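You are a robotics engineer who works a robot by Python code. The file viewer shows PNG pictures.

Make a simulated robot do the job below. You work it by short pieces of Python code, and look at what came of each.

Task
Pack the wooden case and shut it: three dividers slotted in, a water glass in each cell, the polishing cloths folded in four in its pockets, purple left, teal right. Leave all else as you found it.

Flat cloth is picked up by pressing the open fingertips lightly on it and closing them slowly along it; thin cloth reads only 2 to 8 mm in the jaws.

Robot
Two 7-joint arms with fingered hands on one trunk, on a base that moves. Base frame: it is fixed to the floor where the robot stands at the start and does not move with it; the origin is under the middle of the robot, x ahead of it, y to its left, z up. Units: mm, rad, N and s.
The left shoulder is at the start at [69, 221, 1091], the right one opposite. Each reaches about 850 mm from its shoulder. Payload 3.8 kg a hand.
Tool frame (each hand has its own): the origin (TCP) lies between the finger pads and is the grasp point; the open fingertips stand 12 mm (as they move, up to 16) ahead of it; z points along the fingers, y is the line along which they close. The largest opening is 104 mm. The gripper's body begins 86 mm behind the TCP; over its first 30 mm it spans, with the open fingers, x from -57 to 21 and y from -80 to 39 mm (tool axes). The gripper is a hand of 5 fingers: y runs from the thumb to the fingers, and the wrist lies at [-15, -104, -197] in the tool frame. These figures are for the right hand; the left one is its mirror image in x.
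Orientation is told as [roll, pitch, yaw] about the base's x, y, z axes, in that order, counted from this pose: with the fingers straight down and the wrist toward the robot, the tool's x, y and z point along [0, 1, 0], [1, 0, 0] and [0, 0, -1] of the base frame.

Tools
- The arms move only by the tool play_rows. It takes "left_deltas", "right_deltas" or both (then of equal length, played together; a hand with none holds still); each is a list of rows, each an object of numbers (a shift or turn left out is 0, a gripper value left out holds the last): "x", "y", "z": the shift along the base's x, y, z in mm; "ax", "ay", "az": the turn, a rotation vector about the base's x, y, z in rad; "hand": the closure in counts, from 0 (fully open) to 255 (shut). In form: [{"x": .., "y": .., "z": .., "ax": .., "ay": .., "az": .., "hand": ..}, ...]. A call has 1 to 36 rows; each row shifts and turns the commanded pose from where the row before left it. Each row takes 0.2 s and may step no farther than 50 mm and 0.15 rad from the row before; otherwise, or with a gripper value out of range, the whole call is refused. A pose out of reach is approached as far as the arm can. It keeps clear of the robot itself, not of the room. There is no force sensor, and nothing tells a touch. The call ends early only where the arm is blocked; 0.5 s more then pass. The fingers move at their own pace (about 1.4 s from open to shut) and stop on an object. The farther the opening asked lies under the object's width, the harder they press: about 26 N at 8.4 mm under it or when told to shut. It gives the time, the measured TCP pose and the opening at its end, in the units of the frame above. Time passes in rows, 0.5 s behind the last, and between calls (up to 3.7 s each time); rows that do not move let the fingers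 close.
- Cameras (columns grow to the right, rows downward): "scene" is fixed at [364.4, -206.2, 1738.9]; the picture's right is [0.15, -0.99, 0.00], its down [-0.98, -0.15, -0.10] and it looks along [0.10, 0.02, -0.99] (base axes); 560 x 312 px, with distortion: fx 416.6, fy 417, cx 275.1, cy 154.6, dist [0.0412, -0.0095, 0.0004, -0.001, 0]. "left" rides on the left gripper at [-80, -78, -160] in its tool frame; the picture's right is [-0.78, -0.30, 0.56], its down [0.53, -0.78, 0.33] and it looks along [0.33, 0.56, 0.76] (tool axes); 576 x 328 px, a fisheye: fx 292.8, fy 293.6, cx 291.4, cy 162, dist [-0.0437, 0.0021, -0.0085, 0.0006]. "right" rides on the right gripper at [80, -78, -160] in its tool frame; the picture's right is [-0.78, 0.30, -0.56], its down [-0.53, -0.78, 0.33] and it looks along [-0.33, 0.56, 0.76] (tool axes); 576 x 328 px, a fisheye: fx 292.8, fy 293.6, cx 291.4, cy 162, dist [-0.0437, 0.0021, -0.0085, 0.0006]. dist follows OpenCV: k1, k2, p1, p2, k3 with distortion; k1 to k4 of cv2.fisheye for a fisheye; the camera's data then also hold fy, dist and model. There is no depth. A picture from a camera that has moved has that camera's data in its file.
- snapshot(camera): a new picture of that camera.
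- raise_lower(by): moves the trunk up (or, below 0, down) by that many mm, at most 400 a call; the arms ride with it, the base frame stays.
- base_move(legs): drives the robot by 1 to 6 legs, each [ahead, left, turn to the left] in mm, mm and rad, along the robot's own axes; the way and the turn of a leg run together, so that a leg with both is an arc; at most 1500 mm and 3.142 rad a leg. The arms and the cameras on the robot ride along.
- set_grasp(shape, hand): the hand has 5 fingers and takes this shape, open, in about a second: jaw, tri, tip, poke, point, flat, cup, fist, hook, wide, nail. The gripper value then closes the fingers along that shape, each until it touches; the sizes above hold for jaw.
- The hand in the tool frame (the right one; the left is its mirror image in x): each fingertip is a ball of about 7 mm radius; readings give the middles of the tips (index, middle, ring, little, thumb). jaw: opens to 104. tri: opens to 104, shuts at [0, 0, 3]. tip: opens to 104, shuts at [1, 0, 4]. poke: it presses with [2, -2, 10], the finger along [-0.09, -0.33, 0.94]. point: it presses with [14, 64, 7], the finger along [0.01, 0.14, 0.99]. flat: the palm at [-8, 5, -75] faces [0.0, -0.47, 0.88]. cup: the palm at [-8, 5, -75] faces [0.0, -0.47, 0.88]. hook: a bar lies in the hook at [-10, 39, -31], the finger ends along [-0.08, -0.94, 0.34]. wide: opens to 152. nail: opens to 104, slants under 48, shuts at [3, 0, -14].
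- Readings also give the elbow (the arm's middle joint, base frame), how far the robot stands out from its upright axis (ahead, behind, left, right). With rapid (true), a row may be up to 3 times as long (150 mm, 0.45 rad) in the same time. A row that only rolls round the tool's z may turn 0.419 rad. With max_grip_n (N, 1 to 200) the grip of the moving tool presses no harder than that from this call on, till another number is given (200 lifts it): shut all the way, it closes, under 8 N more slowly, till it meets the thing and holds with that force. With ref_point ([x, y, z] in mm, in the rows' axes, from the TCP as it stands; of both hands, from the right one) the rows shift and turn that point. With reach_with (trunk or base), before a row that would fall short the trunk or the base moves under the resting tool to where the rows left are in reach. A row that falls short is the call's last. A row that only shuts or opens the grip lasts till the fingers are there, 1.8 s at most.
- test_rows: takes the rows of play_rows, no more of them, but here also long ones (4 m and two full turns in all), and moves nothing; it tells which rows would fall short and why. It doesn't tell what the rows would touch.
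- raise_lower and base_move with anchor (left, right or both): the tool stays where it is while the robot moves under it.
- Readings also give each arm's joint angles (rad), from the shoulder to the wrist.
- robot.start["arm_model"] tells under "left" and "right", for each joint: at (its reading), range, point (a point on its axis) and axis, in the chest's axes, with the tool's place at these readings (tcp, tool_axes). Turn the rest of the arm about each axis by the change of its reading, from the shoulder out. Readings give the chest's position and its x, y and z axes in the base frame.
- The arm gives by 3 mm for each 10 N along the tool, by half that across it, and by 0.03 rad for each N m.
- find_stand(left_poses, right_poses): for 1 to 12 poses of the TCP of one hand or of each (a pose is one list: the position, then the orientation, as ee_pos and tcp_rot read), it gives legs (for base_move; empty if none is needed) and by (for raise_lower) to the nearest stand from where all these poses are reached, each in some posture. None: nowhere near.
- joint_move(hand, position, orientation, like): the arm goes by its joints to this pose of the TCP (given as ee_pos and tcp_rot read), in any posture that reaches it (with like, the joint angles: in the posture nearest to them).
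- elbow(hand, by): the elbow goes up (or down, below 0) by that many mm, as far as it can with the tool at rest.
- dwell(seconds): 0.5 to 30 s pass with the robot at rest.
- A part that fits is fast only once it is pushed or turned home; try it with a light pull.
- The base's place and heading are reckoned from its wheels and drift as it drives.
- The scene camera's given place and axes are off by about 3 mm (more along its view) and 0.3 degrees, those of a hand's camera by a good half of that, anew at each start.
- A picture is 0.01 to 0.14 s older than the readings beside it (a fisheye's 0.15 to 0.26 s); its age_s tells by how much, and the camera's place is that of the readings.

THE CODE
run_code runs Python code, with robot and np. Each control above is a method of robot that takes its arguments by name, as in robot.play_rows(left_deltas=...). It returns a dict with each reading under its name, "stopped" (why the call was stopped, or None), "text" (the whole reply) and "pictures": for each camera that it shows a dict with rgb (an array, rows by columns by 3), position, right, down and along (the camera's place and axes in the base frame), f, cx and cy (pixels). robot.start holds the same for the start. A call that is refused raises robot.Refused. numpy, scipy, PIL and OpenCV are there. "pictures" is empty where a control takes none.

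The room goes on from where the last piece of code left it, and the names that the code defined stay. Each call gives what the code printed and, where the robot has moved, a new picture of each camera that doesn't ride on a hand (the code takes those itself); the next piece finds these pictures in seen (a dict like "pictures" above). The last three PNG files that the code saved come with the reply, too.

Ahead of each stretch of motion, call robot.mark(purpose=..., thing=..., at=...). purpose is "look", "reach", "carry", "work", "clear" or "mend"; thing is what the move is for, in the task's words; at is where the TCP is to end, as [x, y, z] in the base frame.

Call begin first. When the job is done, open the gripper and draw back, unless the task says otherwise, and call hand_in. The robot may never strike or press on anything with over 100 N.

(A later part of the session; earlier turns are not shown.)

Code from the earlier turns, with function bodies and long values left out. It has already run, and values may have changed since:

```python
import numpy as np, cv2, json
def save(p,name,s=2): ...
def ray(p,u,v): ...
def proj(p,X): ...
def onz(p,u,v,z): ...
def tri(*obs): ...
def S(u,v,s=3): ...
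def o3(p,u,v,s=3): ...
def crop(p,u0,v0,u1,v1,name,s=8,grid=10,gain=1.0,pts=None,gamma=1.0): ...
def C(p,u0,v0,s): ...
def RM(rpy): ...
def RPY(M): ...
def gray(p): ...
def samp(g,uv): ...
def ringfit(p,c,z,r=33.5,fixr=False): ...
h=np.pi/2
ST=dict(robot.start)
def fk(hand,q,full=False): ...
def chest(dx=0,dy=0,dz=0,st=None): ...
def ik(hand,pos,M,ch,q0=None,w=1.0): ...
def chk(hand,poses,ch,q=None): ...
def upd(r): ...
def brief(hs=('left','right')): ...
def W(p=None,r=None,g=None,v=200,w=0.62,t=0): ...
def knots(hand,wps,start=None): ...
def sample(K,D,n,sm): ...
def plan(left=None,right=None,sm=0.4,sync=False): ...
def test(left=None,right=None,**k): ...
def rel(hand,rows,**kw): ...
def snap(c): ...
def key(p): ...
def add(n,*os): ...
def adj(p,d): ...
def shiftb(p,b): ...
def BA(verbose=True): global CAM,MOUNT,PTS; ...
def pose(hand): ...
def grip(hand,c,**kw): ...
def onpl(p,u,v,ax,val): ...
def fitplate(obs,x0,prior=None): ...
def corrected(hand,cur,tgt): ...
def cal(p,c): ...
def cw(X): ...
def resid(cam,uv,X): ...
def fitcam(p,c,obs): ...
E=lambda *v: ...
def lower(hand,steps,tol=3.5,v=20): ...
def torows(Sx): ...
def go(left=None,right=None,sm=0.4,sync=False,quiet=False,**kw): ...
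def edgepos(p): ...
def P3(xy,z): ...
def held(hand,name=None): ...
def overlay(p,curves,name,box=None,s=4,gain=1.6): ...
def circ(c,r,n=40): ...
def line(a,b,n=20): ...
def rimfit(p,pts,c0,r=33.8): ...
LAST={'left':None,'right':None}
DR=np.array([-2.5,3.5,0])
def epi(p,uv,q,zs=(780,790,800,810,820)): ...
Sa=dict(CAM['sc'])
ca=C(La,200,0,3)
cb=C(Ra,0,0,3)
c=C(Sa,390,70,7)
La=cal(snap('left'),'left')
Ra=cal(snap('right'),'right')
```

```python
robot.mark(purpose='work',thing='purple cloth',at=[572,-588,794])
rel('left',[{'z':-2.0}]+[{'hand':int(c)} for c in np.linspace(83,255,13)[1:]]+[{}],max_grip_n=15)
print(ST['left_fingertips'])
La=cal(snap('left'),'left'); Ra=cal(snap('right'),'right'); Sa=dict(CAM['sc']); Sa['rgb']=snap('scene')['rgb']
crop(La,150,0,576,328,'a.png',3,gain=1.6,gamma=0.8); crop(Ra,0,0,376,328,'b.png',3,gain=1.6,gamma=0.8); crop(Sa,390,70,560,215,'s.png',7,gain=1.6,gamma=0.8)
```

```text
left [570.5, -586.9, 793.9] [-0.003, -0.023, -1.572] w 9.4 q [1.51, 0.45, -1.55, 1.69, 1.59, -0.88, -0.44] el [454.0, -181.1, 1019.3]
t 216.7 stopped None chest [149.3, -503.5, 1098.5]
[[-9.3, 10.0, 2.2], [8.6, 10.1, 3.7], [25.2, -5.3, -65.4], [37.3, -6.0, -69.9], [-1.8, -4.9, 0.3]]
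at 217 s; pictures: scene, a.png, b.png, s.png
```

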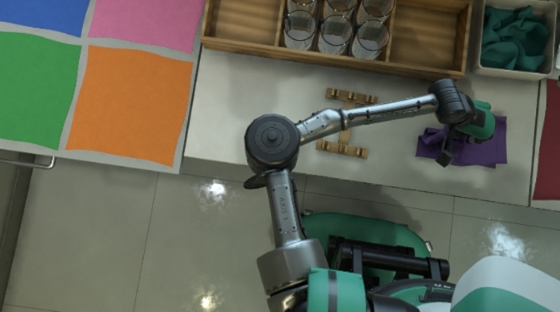

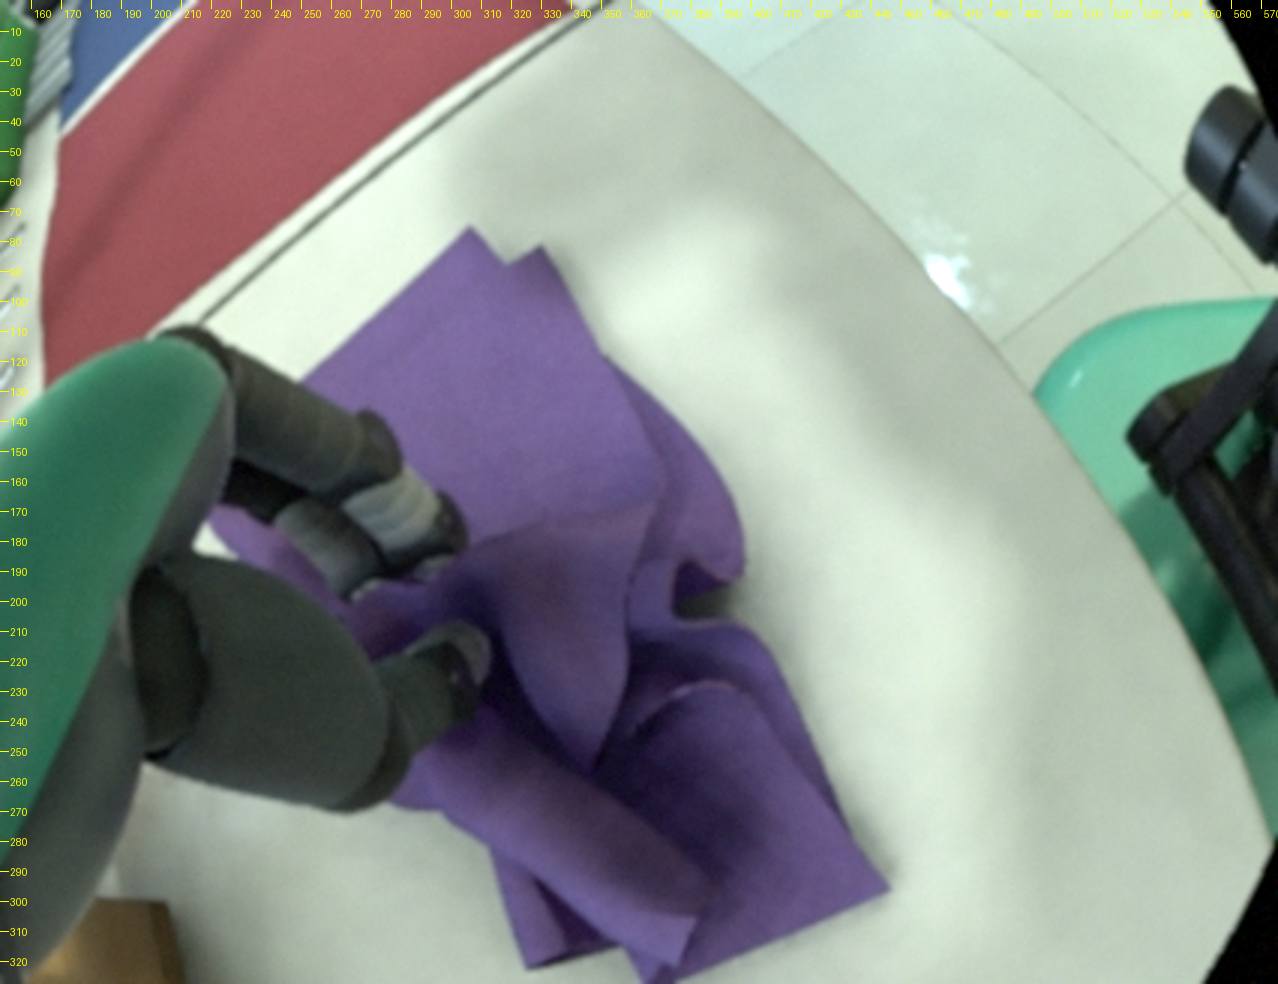

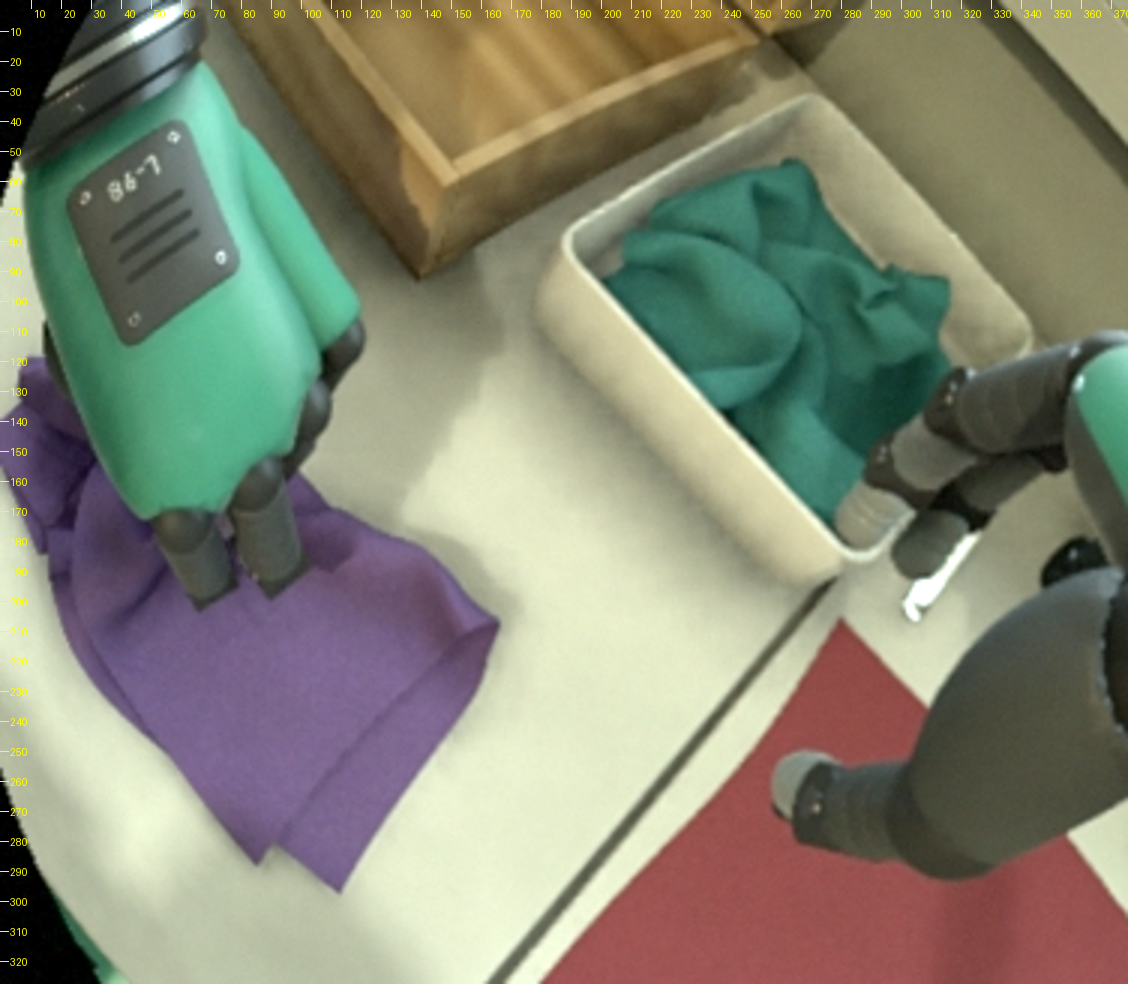

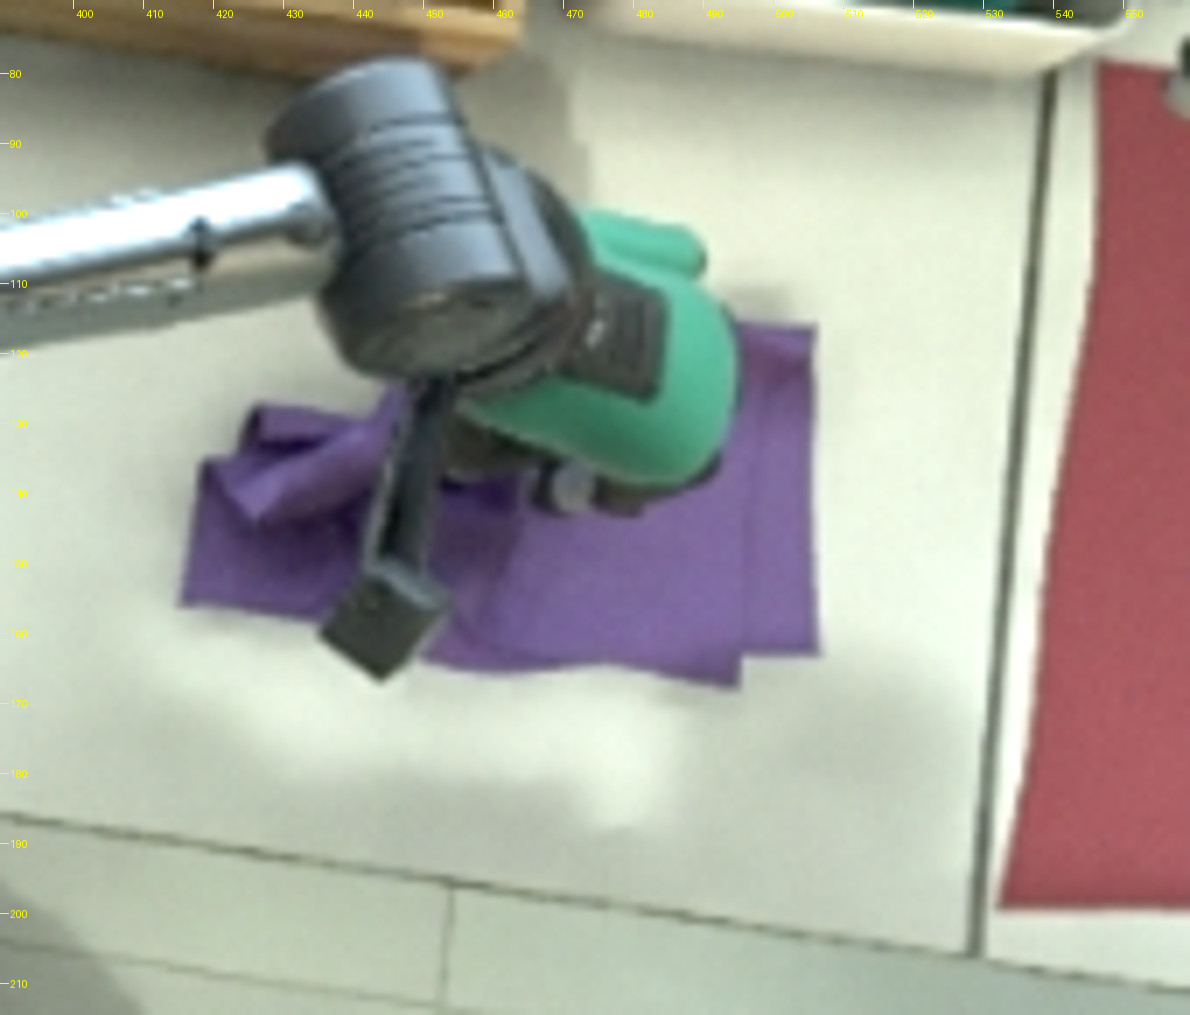

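```python
LAST['left']=None
robot.mark(purpose='work',thing='purple cloth',at=[575,-585,945])
go(left=[W([572,-587,840],v=60),W([575,-585,945],[0,0,-h],v=100),W(t=0.6)])
print(ST['left_fingertips'])
La=cal(snap('left'),'left'); Ra=cal(snap('right'),'right'); Sa=dict(CAM['sc']); Sa['rgb']=snap('scene')['rgb']
crop(La,150,0,576,328,'a.png',3,gain=1.6,gamma=0.8); crop(Ra,0,0,376,328,'b.png',3,gain=1.6,gamma=0.8); crop(Sa,390,70,560,215,'s.png',7,gain=1.6,gamma=0.8)
```

```text
left [575.4, -585.7, 942.5] [0.005, 0.004, -1.571] w 7.6 q [1.75, 0.44, -1.4, 1.71, 1.77, -1.12, -0.34] el [462.6, -182.4, 1089.1]
t 219.8 stopped None chest [149.7, -503.5, 1097.9]
[[-7.8, 10.4, 3.9], [9.2, 8.7, 3.4], [25.2, -5.3, -65.4], [37.3, -6.0, -69.9], [-2.1, -4.9, 1.2]]
at 220 s; pictures: scene, a.png, b.png, s.png
```

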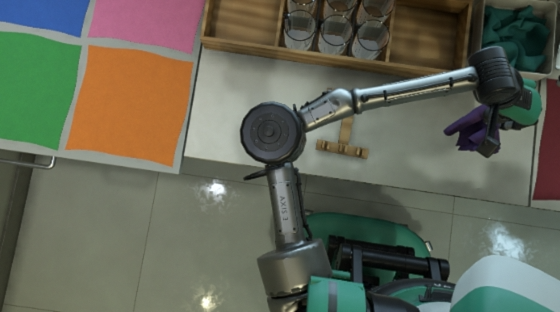

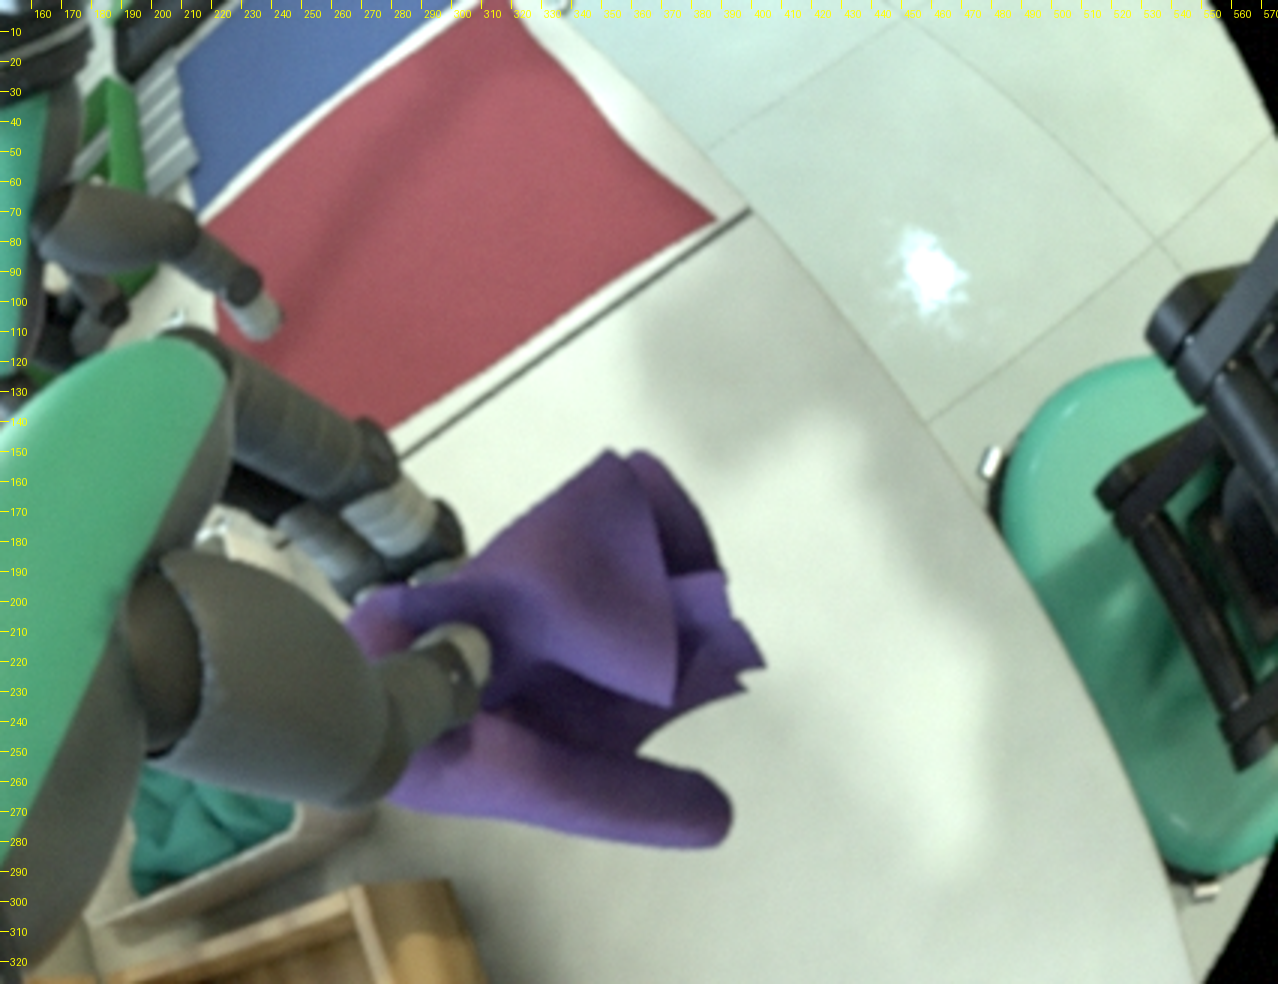

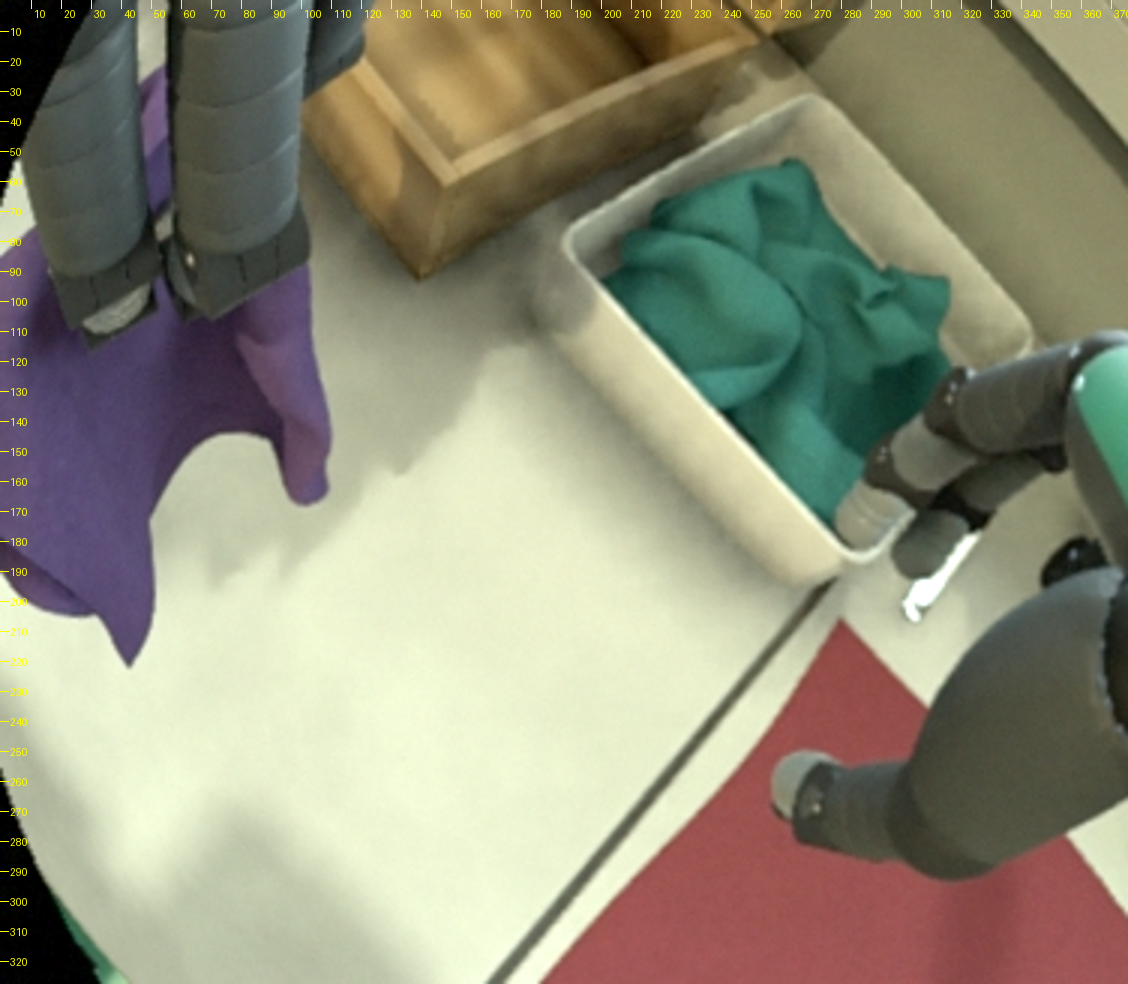

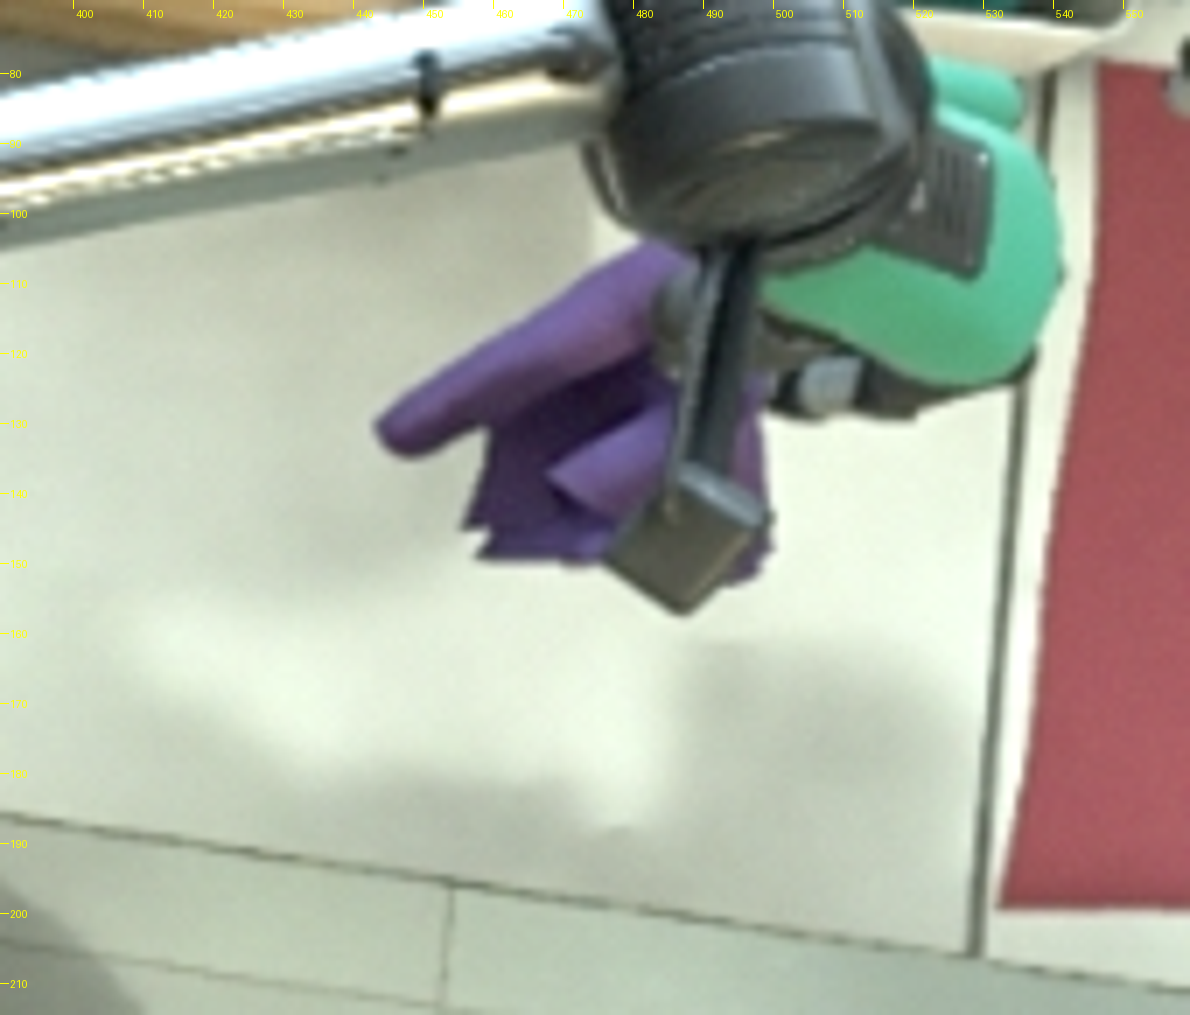

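```python
ca=C(La,150,0,3); cb=C(Ra,0,0,3); c=C(Sa,390,70,7)
def triS(*obs):
    oo=[]
    for p,u,v in obs:
        if p is Sa:
            q=dict(p); q['position']=np.array(p['position'])+DR; p=q
        oo.append((p,u,v))
    return tri(*oo)
for a in [(765,663),(747,690)]:
    for s in [(460,527),(475,558)]: print(a,s,triS(ca(*a),c(*s)))
for s in [(772,515),(775,548),(750,582)]: print('R tip',s,triS(cb(130,668),c(*s)))
print('tube L',triS(ca(728,825),c(385,440)))
print([onz(*cb(130,668),z).round(0) for z in (790,800,810,820,830)])
crop(Sa,460,120,520,170,'s.png',16,gain=1.8,gamma=0.7); crop(Ra,0,100,130,240,'b.png',7,gain=2,gamma=0.7); crop(La,290,130,430,300,'a.png',6,gain=2,gamma=0.7)
```

```text
(765, 663) (460, 527) (array([ 537. , -578.7,  805.5]), [5.5, 5.5])
(765, 663) (475, 558) (array([ 530.9, -578.3,  815.7]), [0.2, 0.2])
(747, 690) (460, 527) (array([ 540.9, -574.4,  811.3]), [0.1, 0.1])
(747, 690) (475, 558) (array([ 532. , -569.2,  837.2]), [4.8, 4.8])
R tip (772, 515) (array([ 536.8, -634.9,  886.9]), [7.2, 7.2])
R tip (775, 548) (array([ 532.2, -636.1,  884.3]), [2.5, 2.5])
R tip (750, 582) (array([ 527. , -634.3,  872.6]), [1.5, 1.5])
tube L (array([ 555.6, -532. ,  854.7]), [0.3, 0.3])
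[array([ 518., -611.,  790.]), array([ 520., -613.,  800.]), array([ 521., -616.,  810.]), array([ 522., -619.,  820.]), array([ 523., -622.,  830.])]
at 220 s; pictures: s.png, b.png, a.png
```

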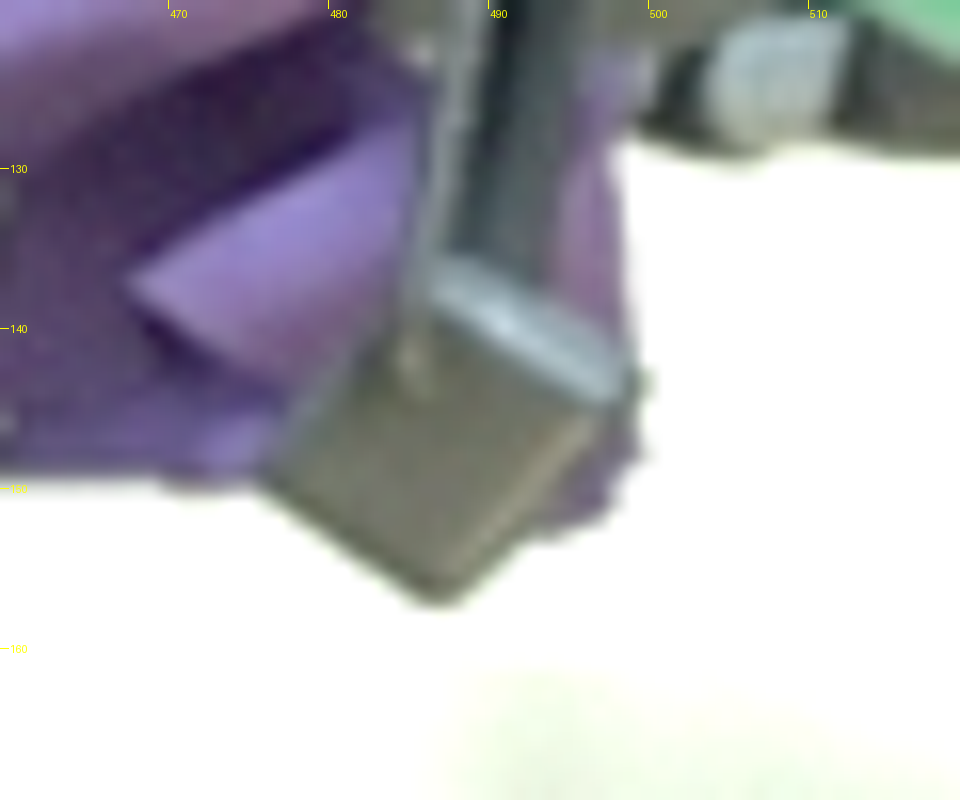

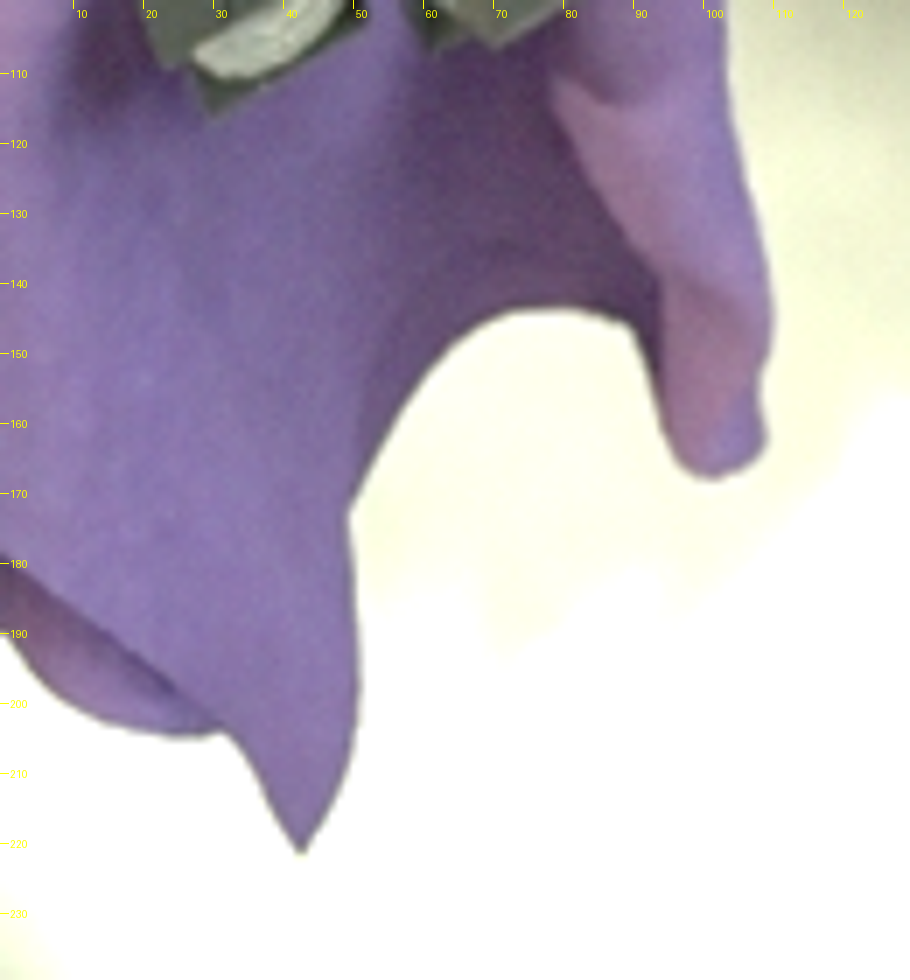

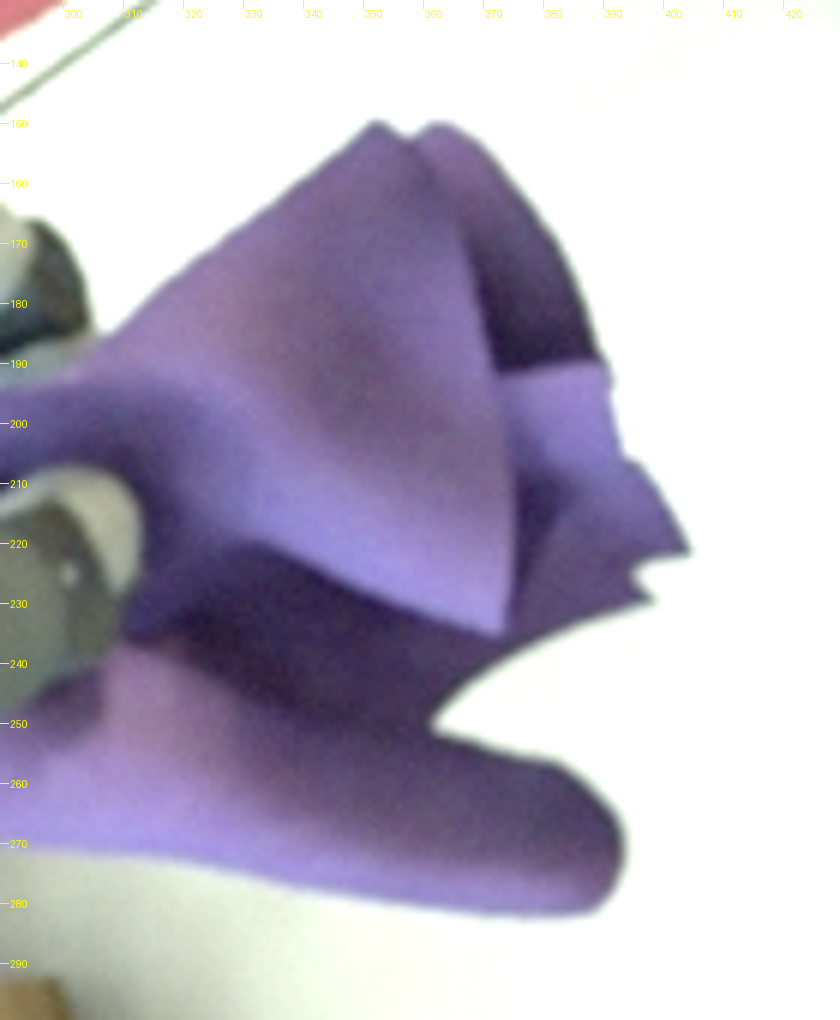

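```python
ch=chest()
print('left'); chk('left',[[600,-550,1000,0,0,-0.8],[630,-520,1060,0,0,0],[630,-520,1110,0,0,0],[630,-520,1110,-0.4,0,0],[630,-520,1110,0,-0.3,0]],ch)
print('right'); chk('right',[[660,-700,930,0.8,0,0.1],[664,-620,940,1.57,0,0],[664,-573,940,1.57,0,0],[664,-573,985,2.0,0,0],[664,-573,985,2.3,0,0],[640,-640,1060,1.0,0,0],[620,-660,1080,0.3,0,0],[620,-660,1080,0,0,0],[620,-660,1150,0.3,0,0]],ch)
```

```text
left
left [600.0, -550.0, 1000.0, 0.0, 0.0, -0.8] err 0.0 0.0 marg 0.61 [ 1.93  0.55 -1.41  1.9   1.41 -1.21  0.61] [ 448. -154. 1133.]
left [630, -520, 1060, 0, 0, 0] err 0.0 0.0 marg 0.52 [ 2.3   0.41 -1.63  1.78  1.43 -1.48  1.37] [ 431. -191. 1227.]
left [630, -520, 1110, 0, 0, 0] err 0.0 0.0 marg 0.5 [ 2.4   0.39 -1.62  1.68  1.54 -1.51  1.29] [ 418. -199. 1252.]
left [630.0, -520.0, 1110.0, -0.4, 0.0, 0.0] err 0.0 0.0 marg 0.64 [ 2.22  0.64 -1.47  1.87  1.48 -1.28  1.45] [ 415. -131. 1200.]
left [630.0, -520.0, 1110.0, 0.0, -0.3, 0.0] err 0.0 0.0 marg 0.51 [ 2.39  0.45 -1.62  1.93  1.22 -1.5   1.5 ] [ 415. -181. 1246.]
right
right [660.0, -700.0, 930.0, 0.8, 0.0, 0.1] err 0.0 0.0 marg 0.6 [ 0.57  0.93 -0.15  1.91  1.48 -1.11  0.57] [ 281. -955.  933.]
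right [664.0, -620.0, 940.0, 1.57, 0.0, 0.0] err 0.0 0.0 marg 0.64 [ 0.31  0.46 -0.02  1.87  1.71 -0.83  0.5 ] [ 246. -854.  833.]
right [664.0, -573.0, 940.0, 1.57, 0.0, 0.0] err 0.0 0.0 marg 0.6 [ 0.33  0.41 -0.11  1.91  1.58 -0.76  0.58] [ 253. -837.  826.]
right [664.0, -573.0, 985.0, 2.0, 0.0, 0.0] err 0.0 0.0 marg 0.55 [ 0.29  0.15 -0.03  1.85  1.86 -0.75  0.42] [ 242. -768.  804.]
right [664.0, -573.0, 985.0, 2.3, 0.0, 0.0] err 0.0 0.0 marg 0.39 [ 0.26 -0.01 -0.03  1.74  2.15 -0.77  0.21] [ 233. -720.  800.]
right [640.0, -640.0, 1060.0, 1.0, 0.0, 0.0] err 0.0 0.0 marg 0.42 [ 0.77  0.8  -0.09  2.09  1.38 -1.24  1.04] [ 323. -933.  932.]
right [620.0, -660.0, 1080.0, 0.3, 0.0, 0.0] err 0.0 0.0 marg 0.45 [ 1.65  1.03 -0.86  2.06  1.38 -1.55  1.06] [ 361. -962. 1086.]
right [620, -660, 1080, 0, 0, 0] err 0.0 0.0 marg 0.44 [ 2.2   0.96 -1.46  2.03  1.42 -1.56  1.06] [ 363. -947. 1171.]
right [620.0, -660.0, 1150.0, 0.3, 0.0, 0.0] err 0.0 0.0 marg 0.56 [ 2.26  1.04 -1.38  1.91  1.64 -1.45  1.04] [ 341. -961. 1174.]
at 220 s; pictures: none, as the robot has not moved
```

```python
Lw=[W([590,-550,1040],[0,0,-0.8],v=120),W([600,-520,1115],[-0.15,0,0],v=120),W(t=1.0)]
Rw=[W([640,-720,945],[1.0,0,0.1],150,w=0.7),W([634,-650,952],[2.1,0,0],w=0.7),W(t=0.6)]
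test(left=Lw,right=Rw)
robot.mark(purpose='mend',thing='purple cloth',at=[634,-650,952])
go(left=Lw,right=Rw)
La=cal(snap('left'),'left'); Ra=cal(snap('right'),'right'); Sa=dict(CAM['sc']); Sa['rgb']=snap('scene')['rgb']
crop(La,150,0,576,328,'a.png',3,gain=1.6,gamma=0.8); crop(Ra,0,0,426,328,'b.png',3,gain=1.6,gamma=0.8); crop(Sa,390,30,560,175,'s.png',7,gain=1.6,gamma=0.8)
```

```text
every row is in reach
left fingertips at the last pose, as now bent (base frame): [[611.0, -530.0, 1110.0], [610.0, -513.0, 1108.0], [596.0, -487.0, 1174.0], [595.0, -474.0, 1176.0], [596.0, -523.0, 1112.0]]
right fingertips at the last pose, as now bent (base frame): [[666.0, -651.0, 962.0], [666.0, -643.0, 948.0], [627.0, -685.0, 903.0], [625.0, -685.0, 889.0], [600.0, -647.0, 953.0]]
left [600.3, -519.0, 1113.4] [-0.142, 0.001, -0.001] w 6.4 q [2.26, 0.5, -1.43, 1.84, 1.47, -1.55, 1.41] el [424.9, -167.1, 1219.0]
right [632.8, -648.4, 952.7] [2.102, -0.003, 0.001] w 42.7 q [0.15, 0.29, 0.05, 1.8, 2.28, -0.83, 0.19] el [200.0, -810.1, 811.2]
t 225.1 stopped None chest [148.3, -503.5, 1097.1]
at 225 s; pictures: scene, a.png, b.png, s.png
```

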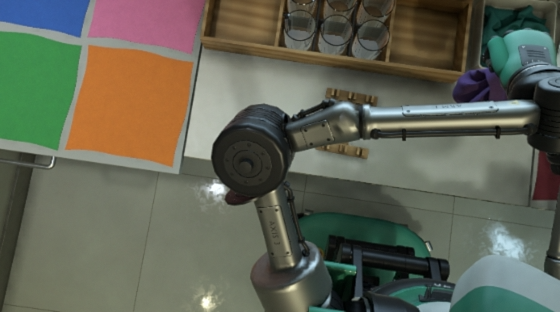

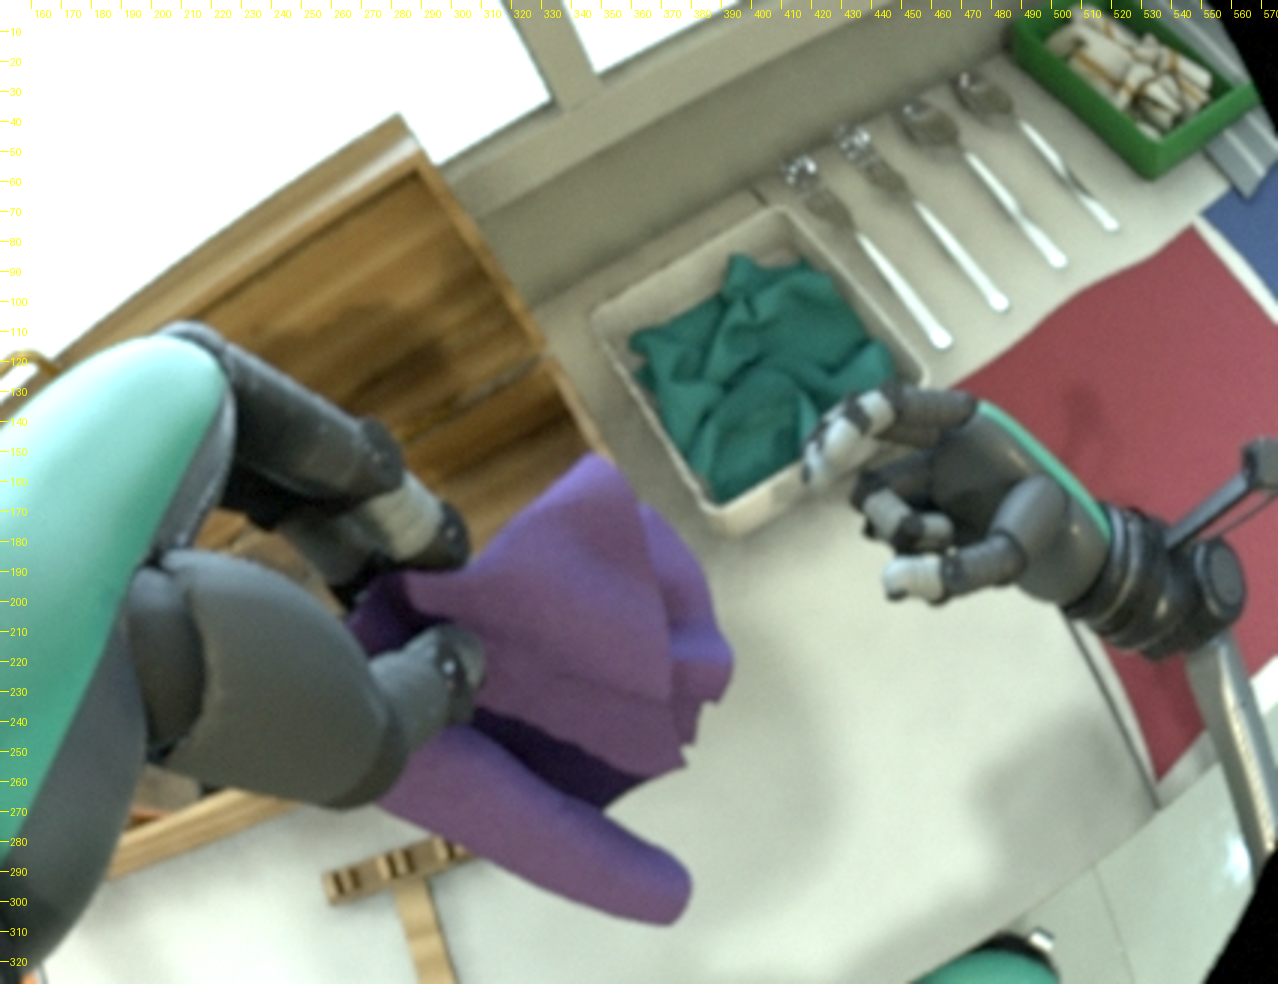

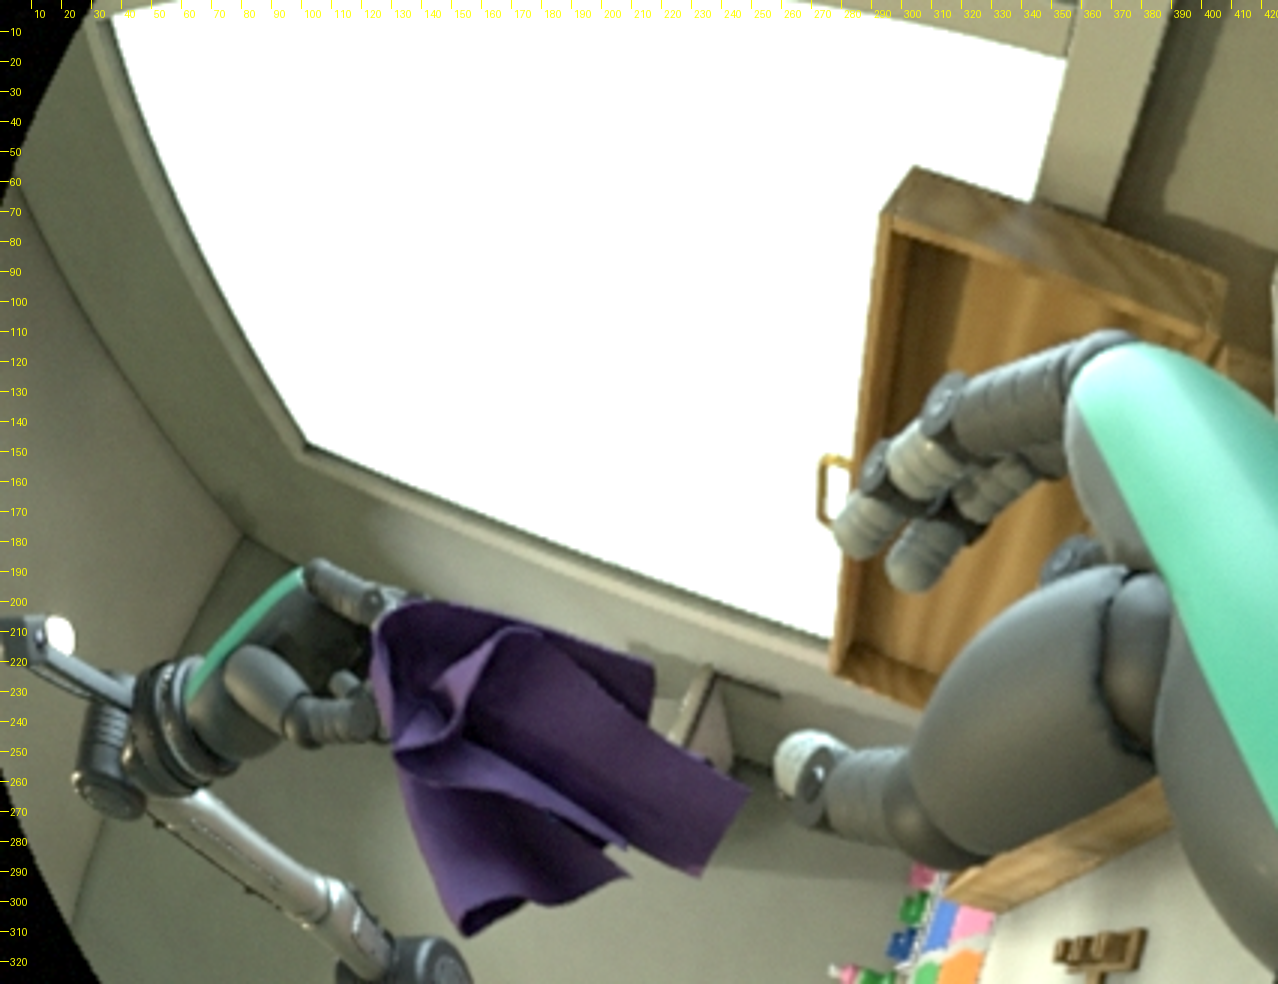

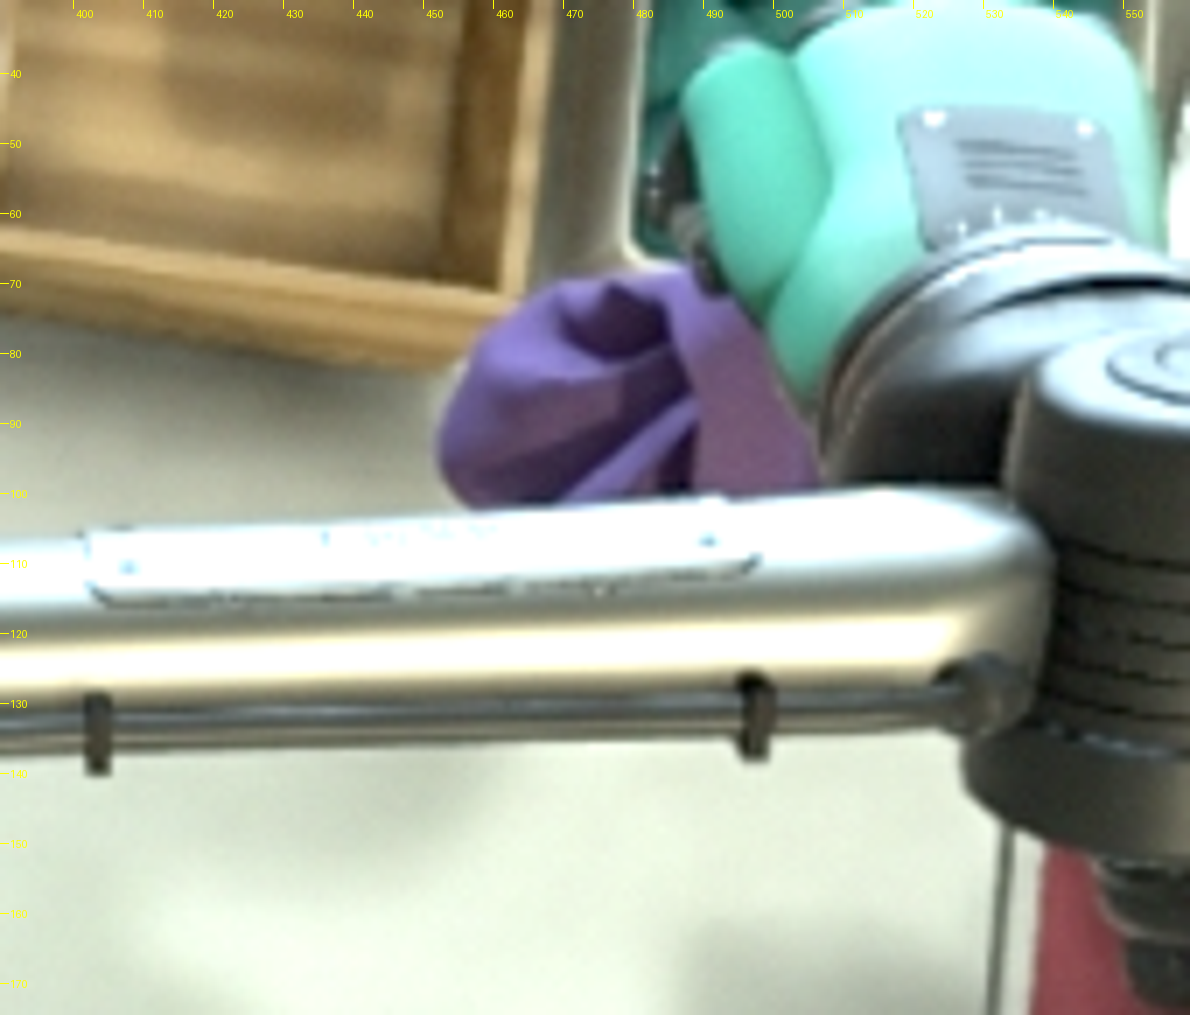

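```python
crop(Ra,110,185,265,325,'b.png',8,gain=2.2,gamma=0.7); crop(La,290,135,420,320,'a.png',6,gain=1.8,gamma=0.7)
cb=C(Ra,0,0,3); ca=C(La,150,0,3)
def epi(obs,q,ds,s=1,o=(0,0)):
    o0,d=ray(*obs); out=[]
    for t in ds:
        X=o0+d*t; uv=proj(q,X[None])[0]; out.append((X.round(0).tolist(),((uv-o+.5)*s).round(0).tolist()))
    return out
for uv in [(750,792),(699,877),(629,846),(633,877),(467,937),(655,668)]:
    print(uv,epi(cb(*uv),La,[190,210,230,250,270],6,(290,135)))
```

```text
(750, 792) [([594.0, -644.0, 964.0], [978.0, 382.0]), ([598.0, -625.0, 967.0], [881.0, 413.0]), ([602.0, -605.0, 969.0], [781.0, 443.0]), ([606.0, -586.0, 972.0], [678.0, 473.0]), ([610.0, -566.0, 974.0], [572.0, 502.0])]
(699, 877) [([572.0, -641.0, 968.0], [1022.0, 483.0]), ([574.0, -622.0, 971.0], [928.0, 527.0]), ([576.0, -602.0, 974.0], [829.0, 570.0]), ([578.0, -582.0, 977.0], [725.0, 613.0]), ([580.0, -563.0, 980.0], [619.0, 656.0])]
(629, 846) [([573.0, -644.0, 984.0], [1045.0, 450.0]), ([575.0, -625.0, 988.0], [949.0, 493.0]), ([576.0, -606.0, 993.0], [847.0, 536.0]), ([578.0, -586.0, 998.0], [739.0, 579.0]), ([580.0, -567.0, 1002.0], [626.0, 621.0])]
(633, 877) [([567.0, -643.0, 981.0], [1053.0, 488.0]), ([568.0, -624.0, 985.0], [959.0, 534.0]), ([569.0, -604.0, 989.0], [858.0, 582.0]), ([570.0, -585.0, 994.0], [752.0, 629.0]), ([572.0, -565.0, 998.0], [641.0, 675.0])]
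(467, 937) [([538.0, -651.0, 1007.0], [1192.0, 574.0]), ([537.0, -633.0, 1014.0], [1109.0, 640.0]), ([535.0, -614.0, 1021.0], [1016.0, 710.0]), ([533.0, -595.0, 1028.0], [913.0, 781.0]), ([531.0, -577.0, 1035.0], [801.0, 855.0])]
(655, 668) [([610.0, -654.0, 992.0], [989.0, 230.0]), ([616.0, -636.0, 997.0], [888.0, 244.0]), ([621.0, -617.0, 1002.0], [781.0, 258.0]), ([627.0, -599.0, 1008.0], [669.0, 273.0]), ([633.0, -581.0, 1013.0], [553.0, 287.0])]
at 225 s; pictures: b.png, a.png
```

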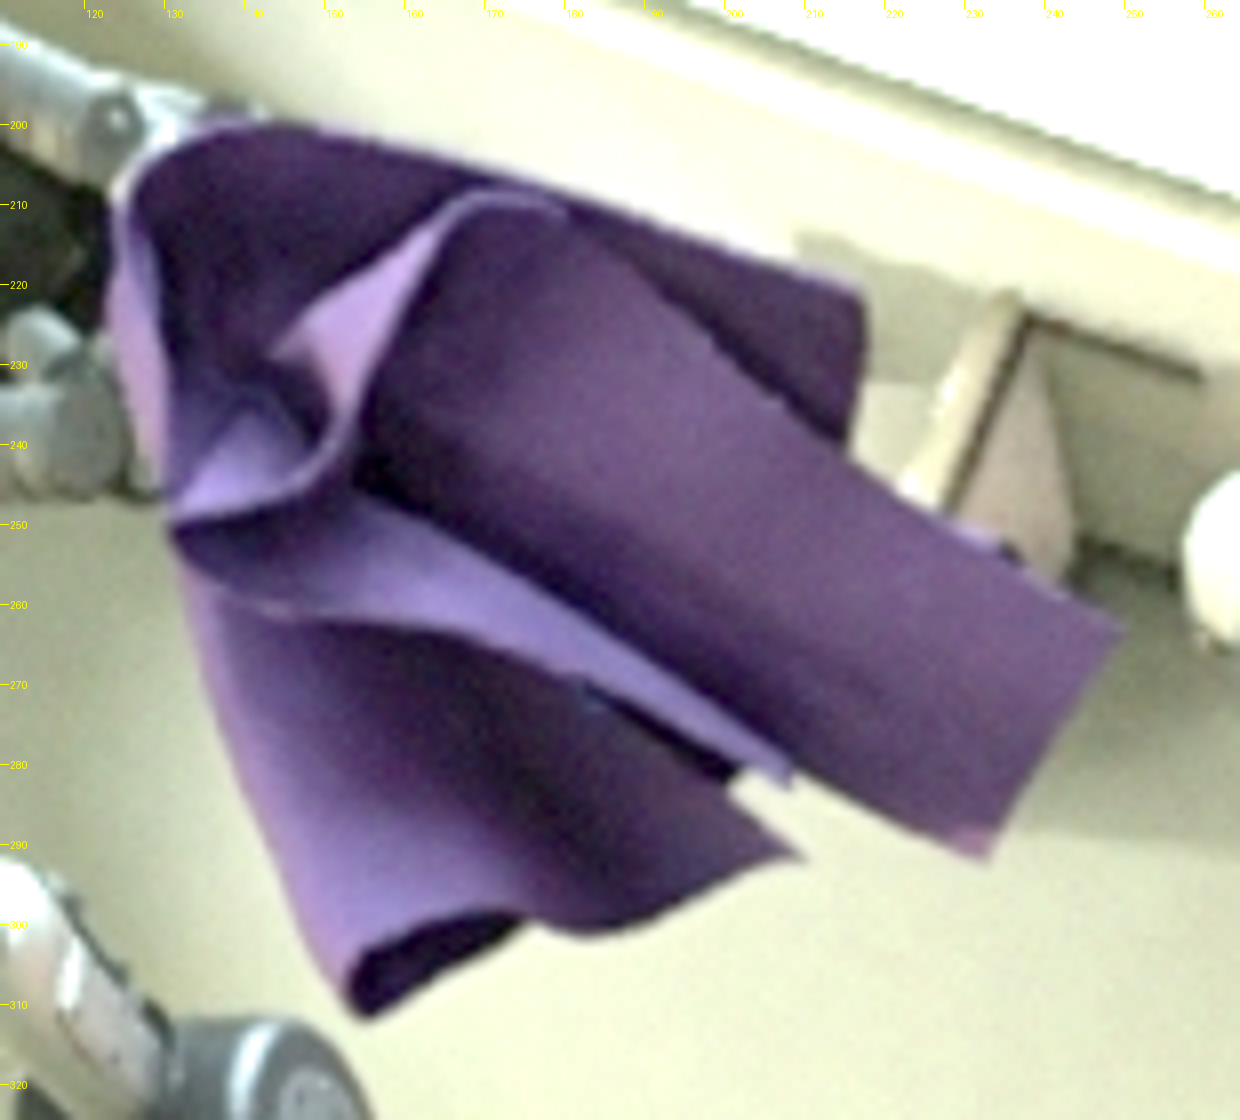

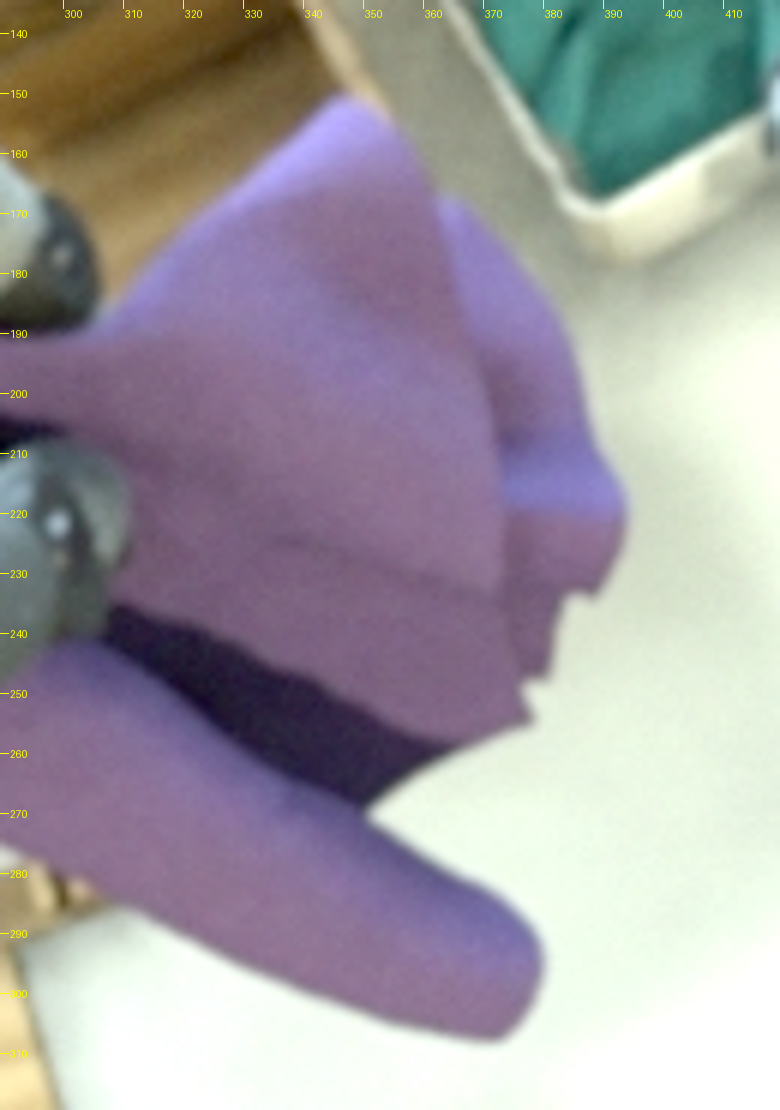

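```python
La=cal(snap('left'),'left'); Ra=cal(snap('right'),'right')
crop(Ra,110,185,265,325,'b.png',8,gain=2.2,gamma=0.7); crop(La,340,150,420,290,'a.png',8,gain=1.8,gamma=0.7)
print(La['position'],Ra['position'])
```

```text
[ 523.49792452 -576.25415151 1280.98799535] [ 555.17092799 -828.6343937   940.325978  ]
at 226 s; pictures: b.png, a.png
```

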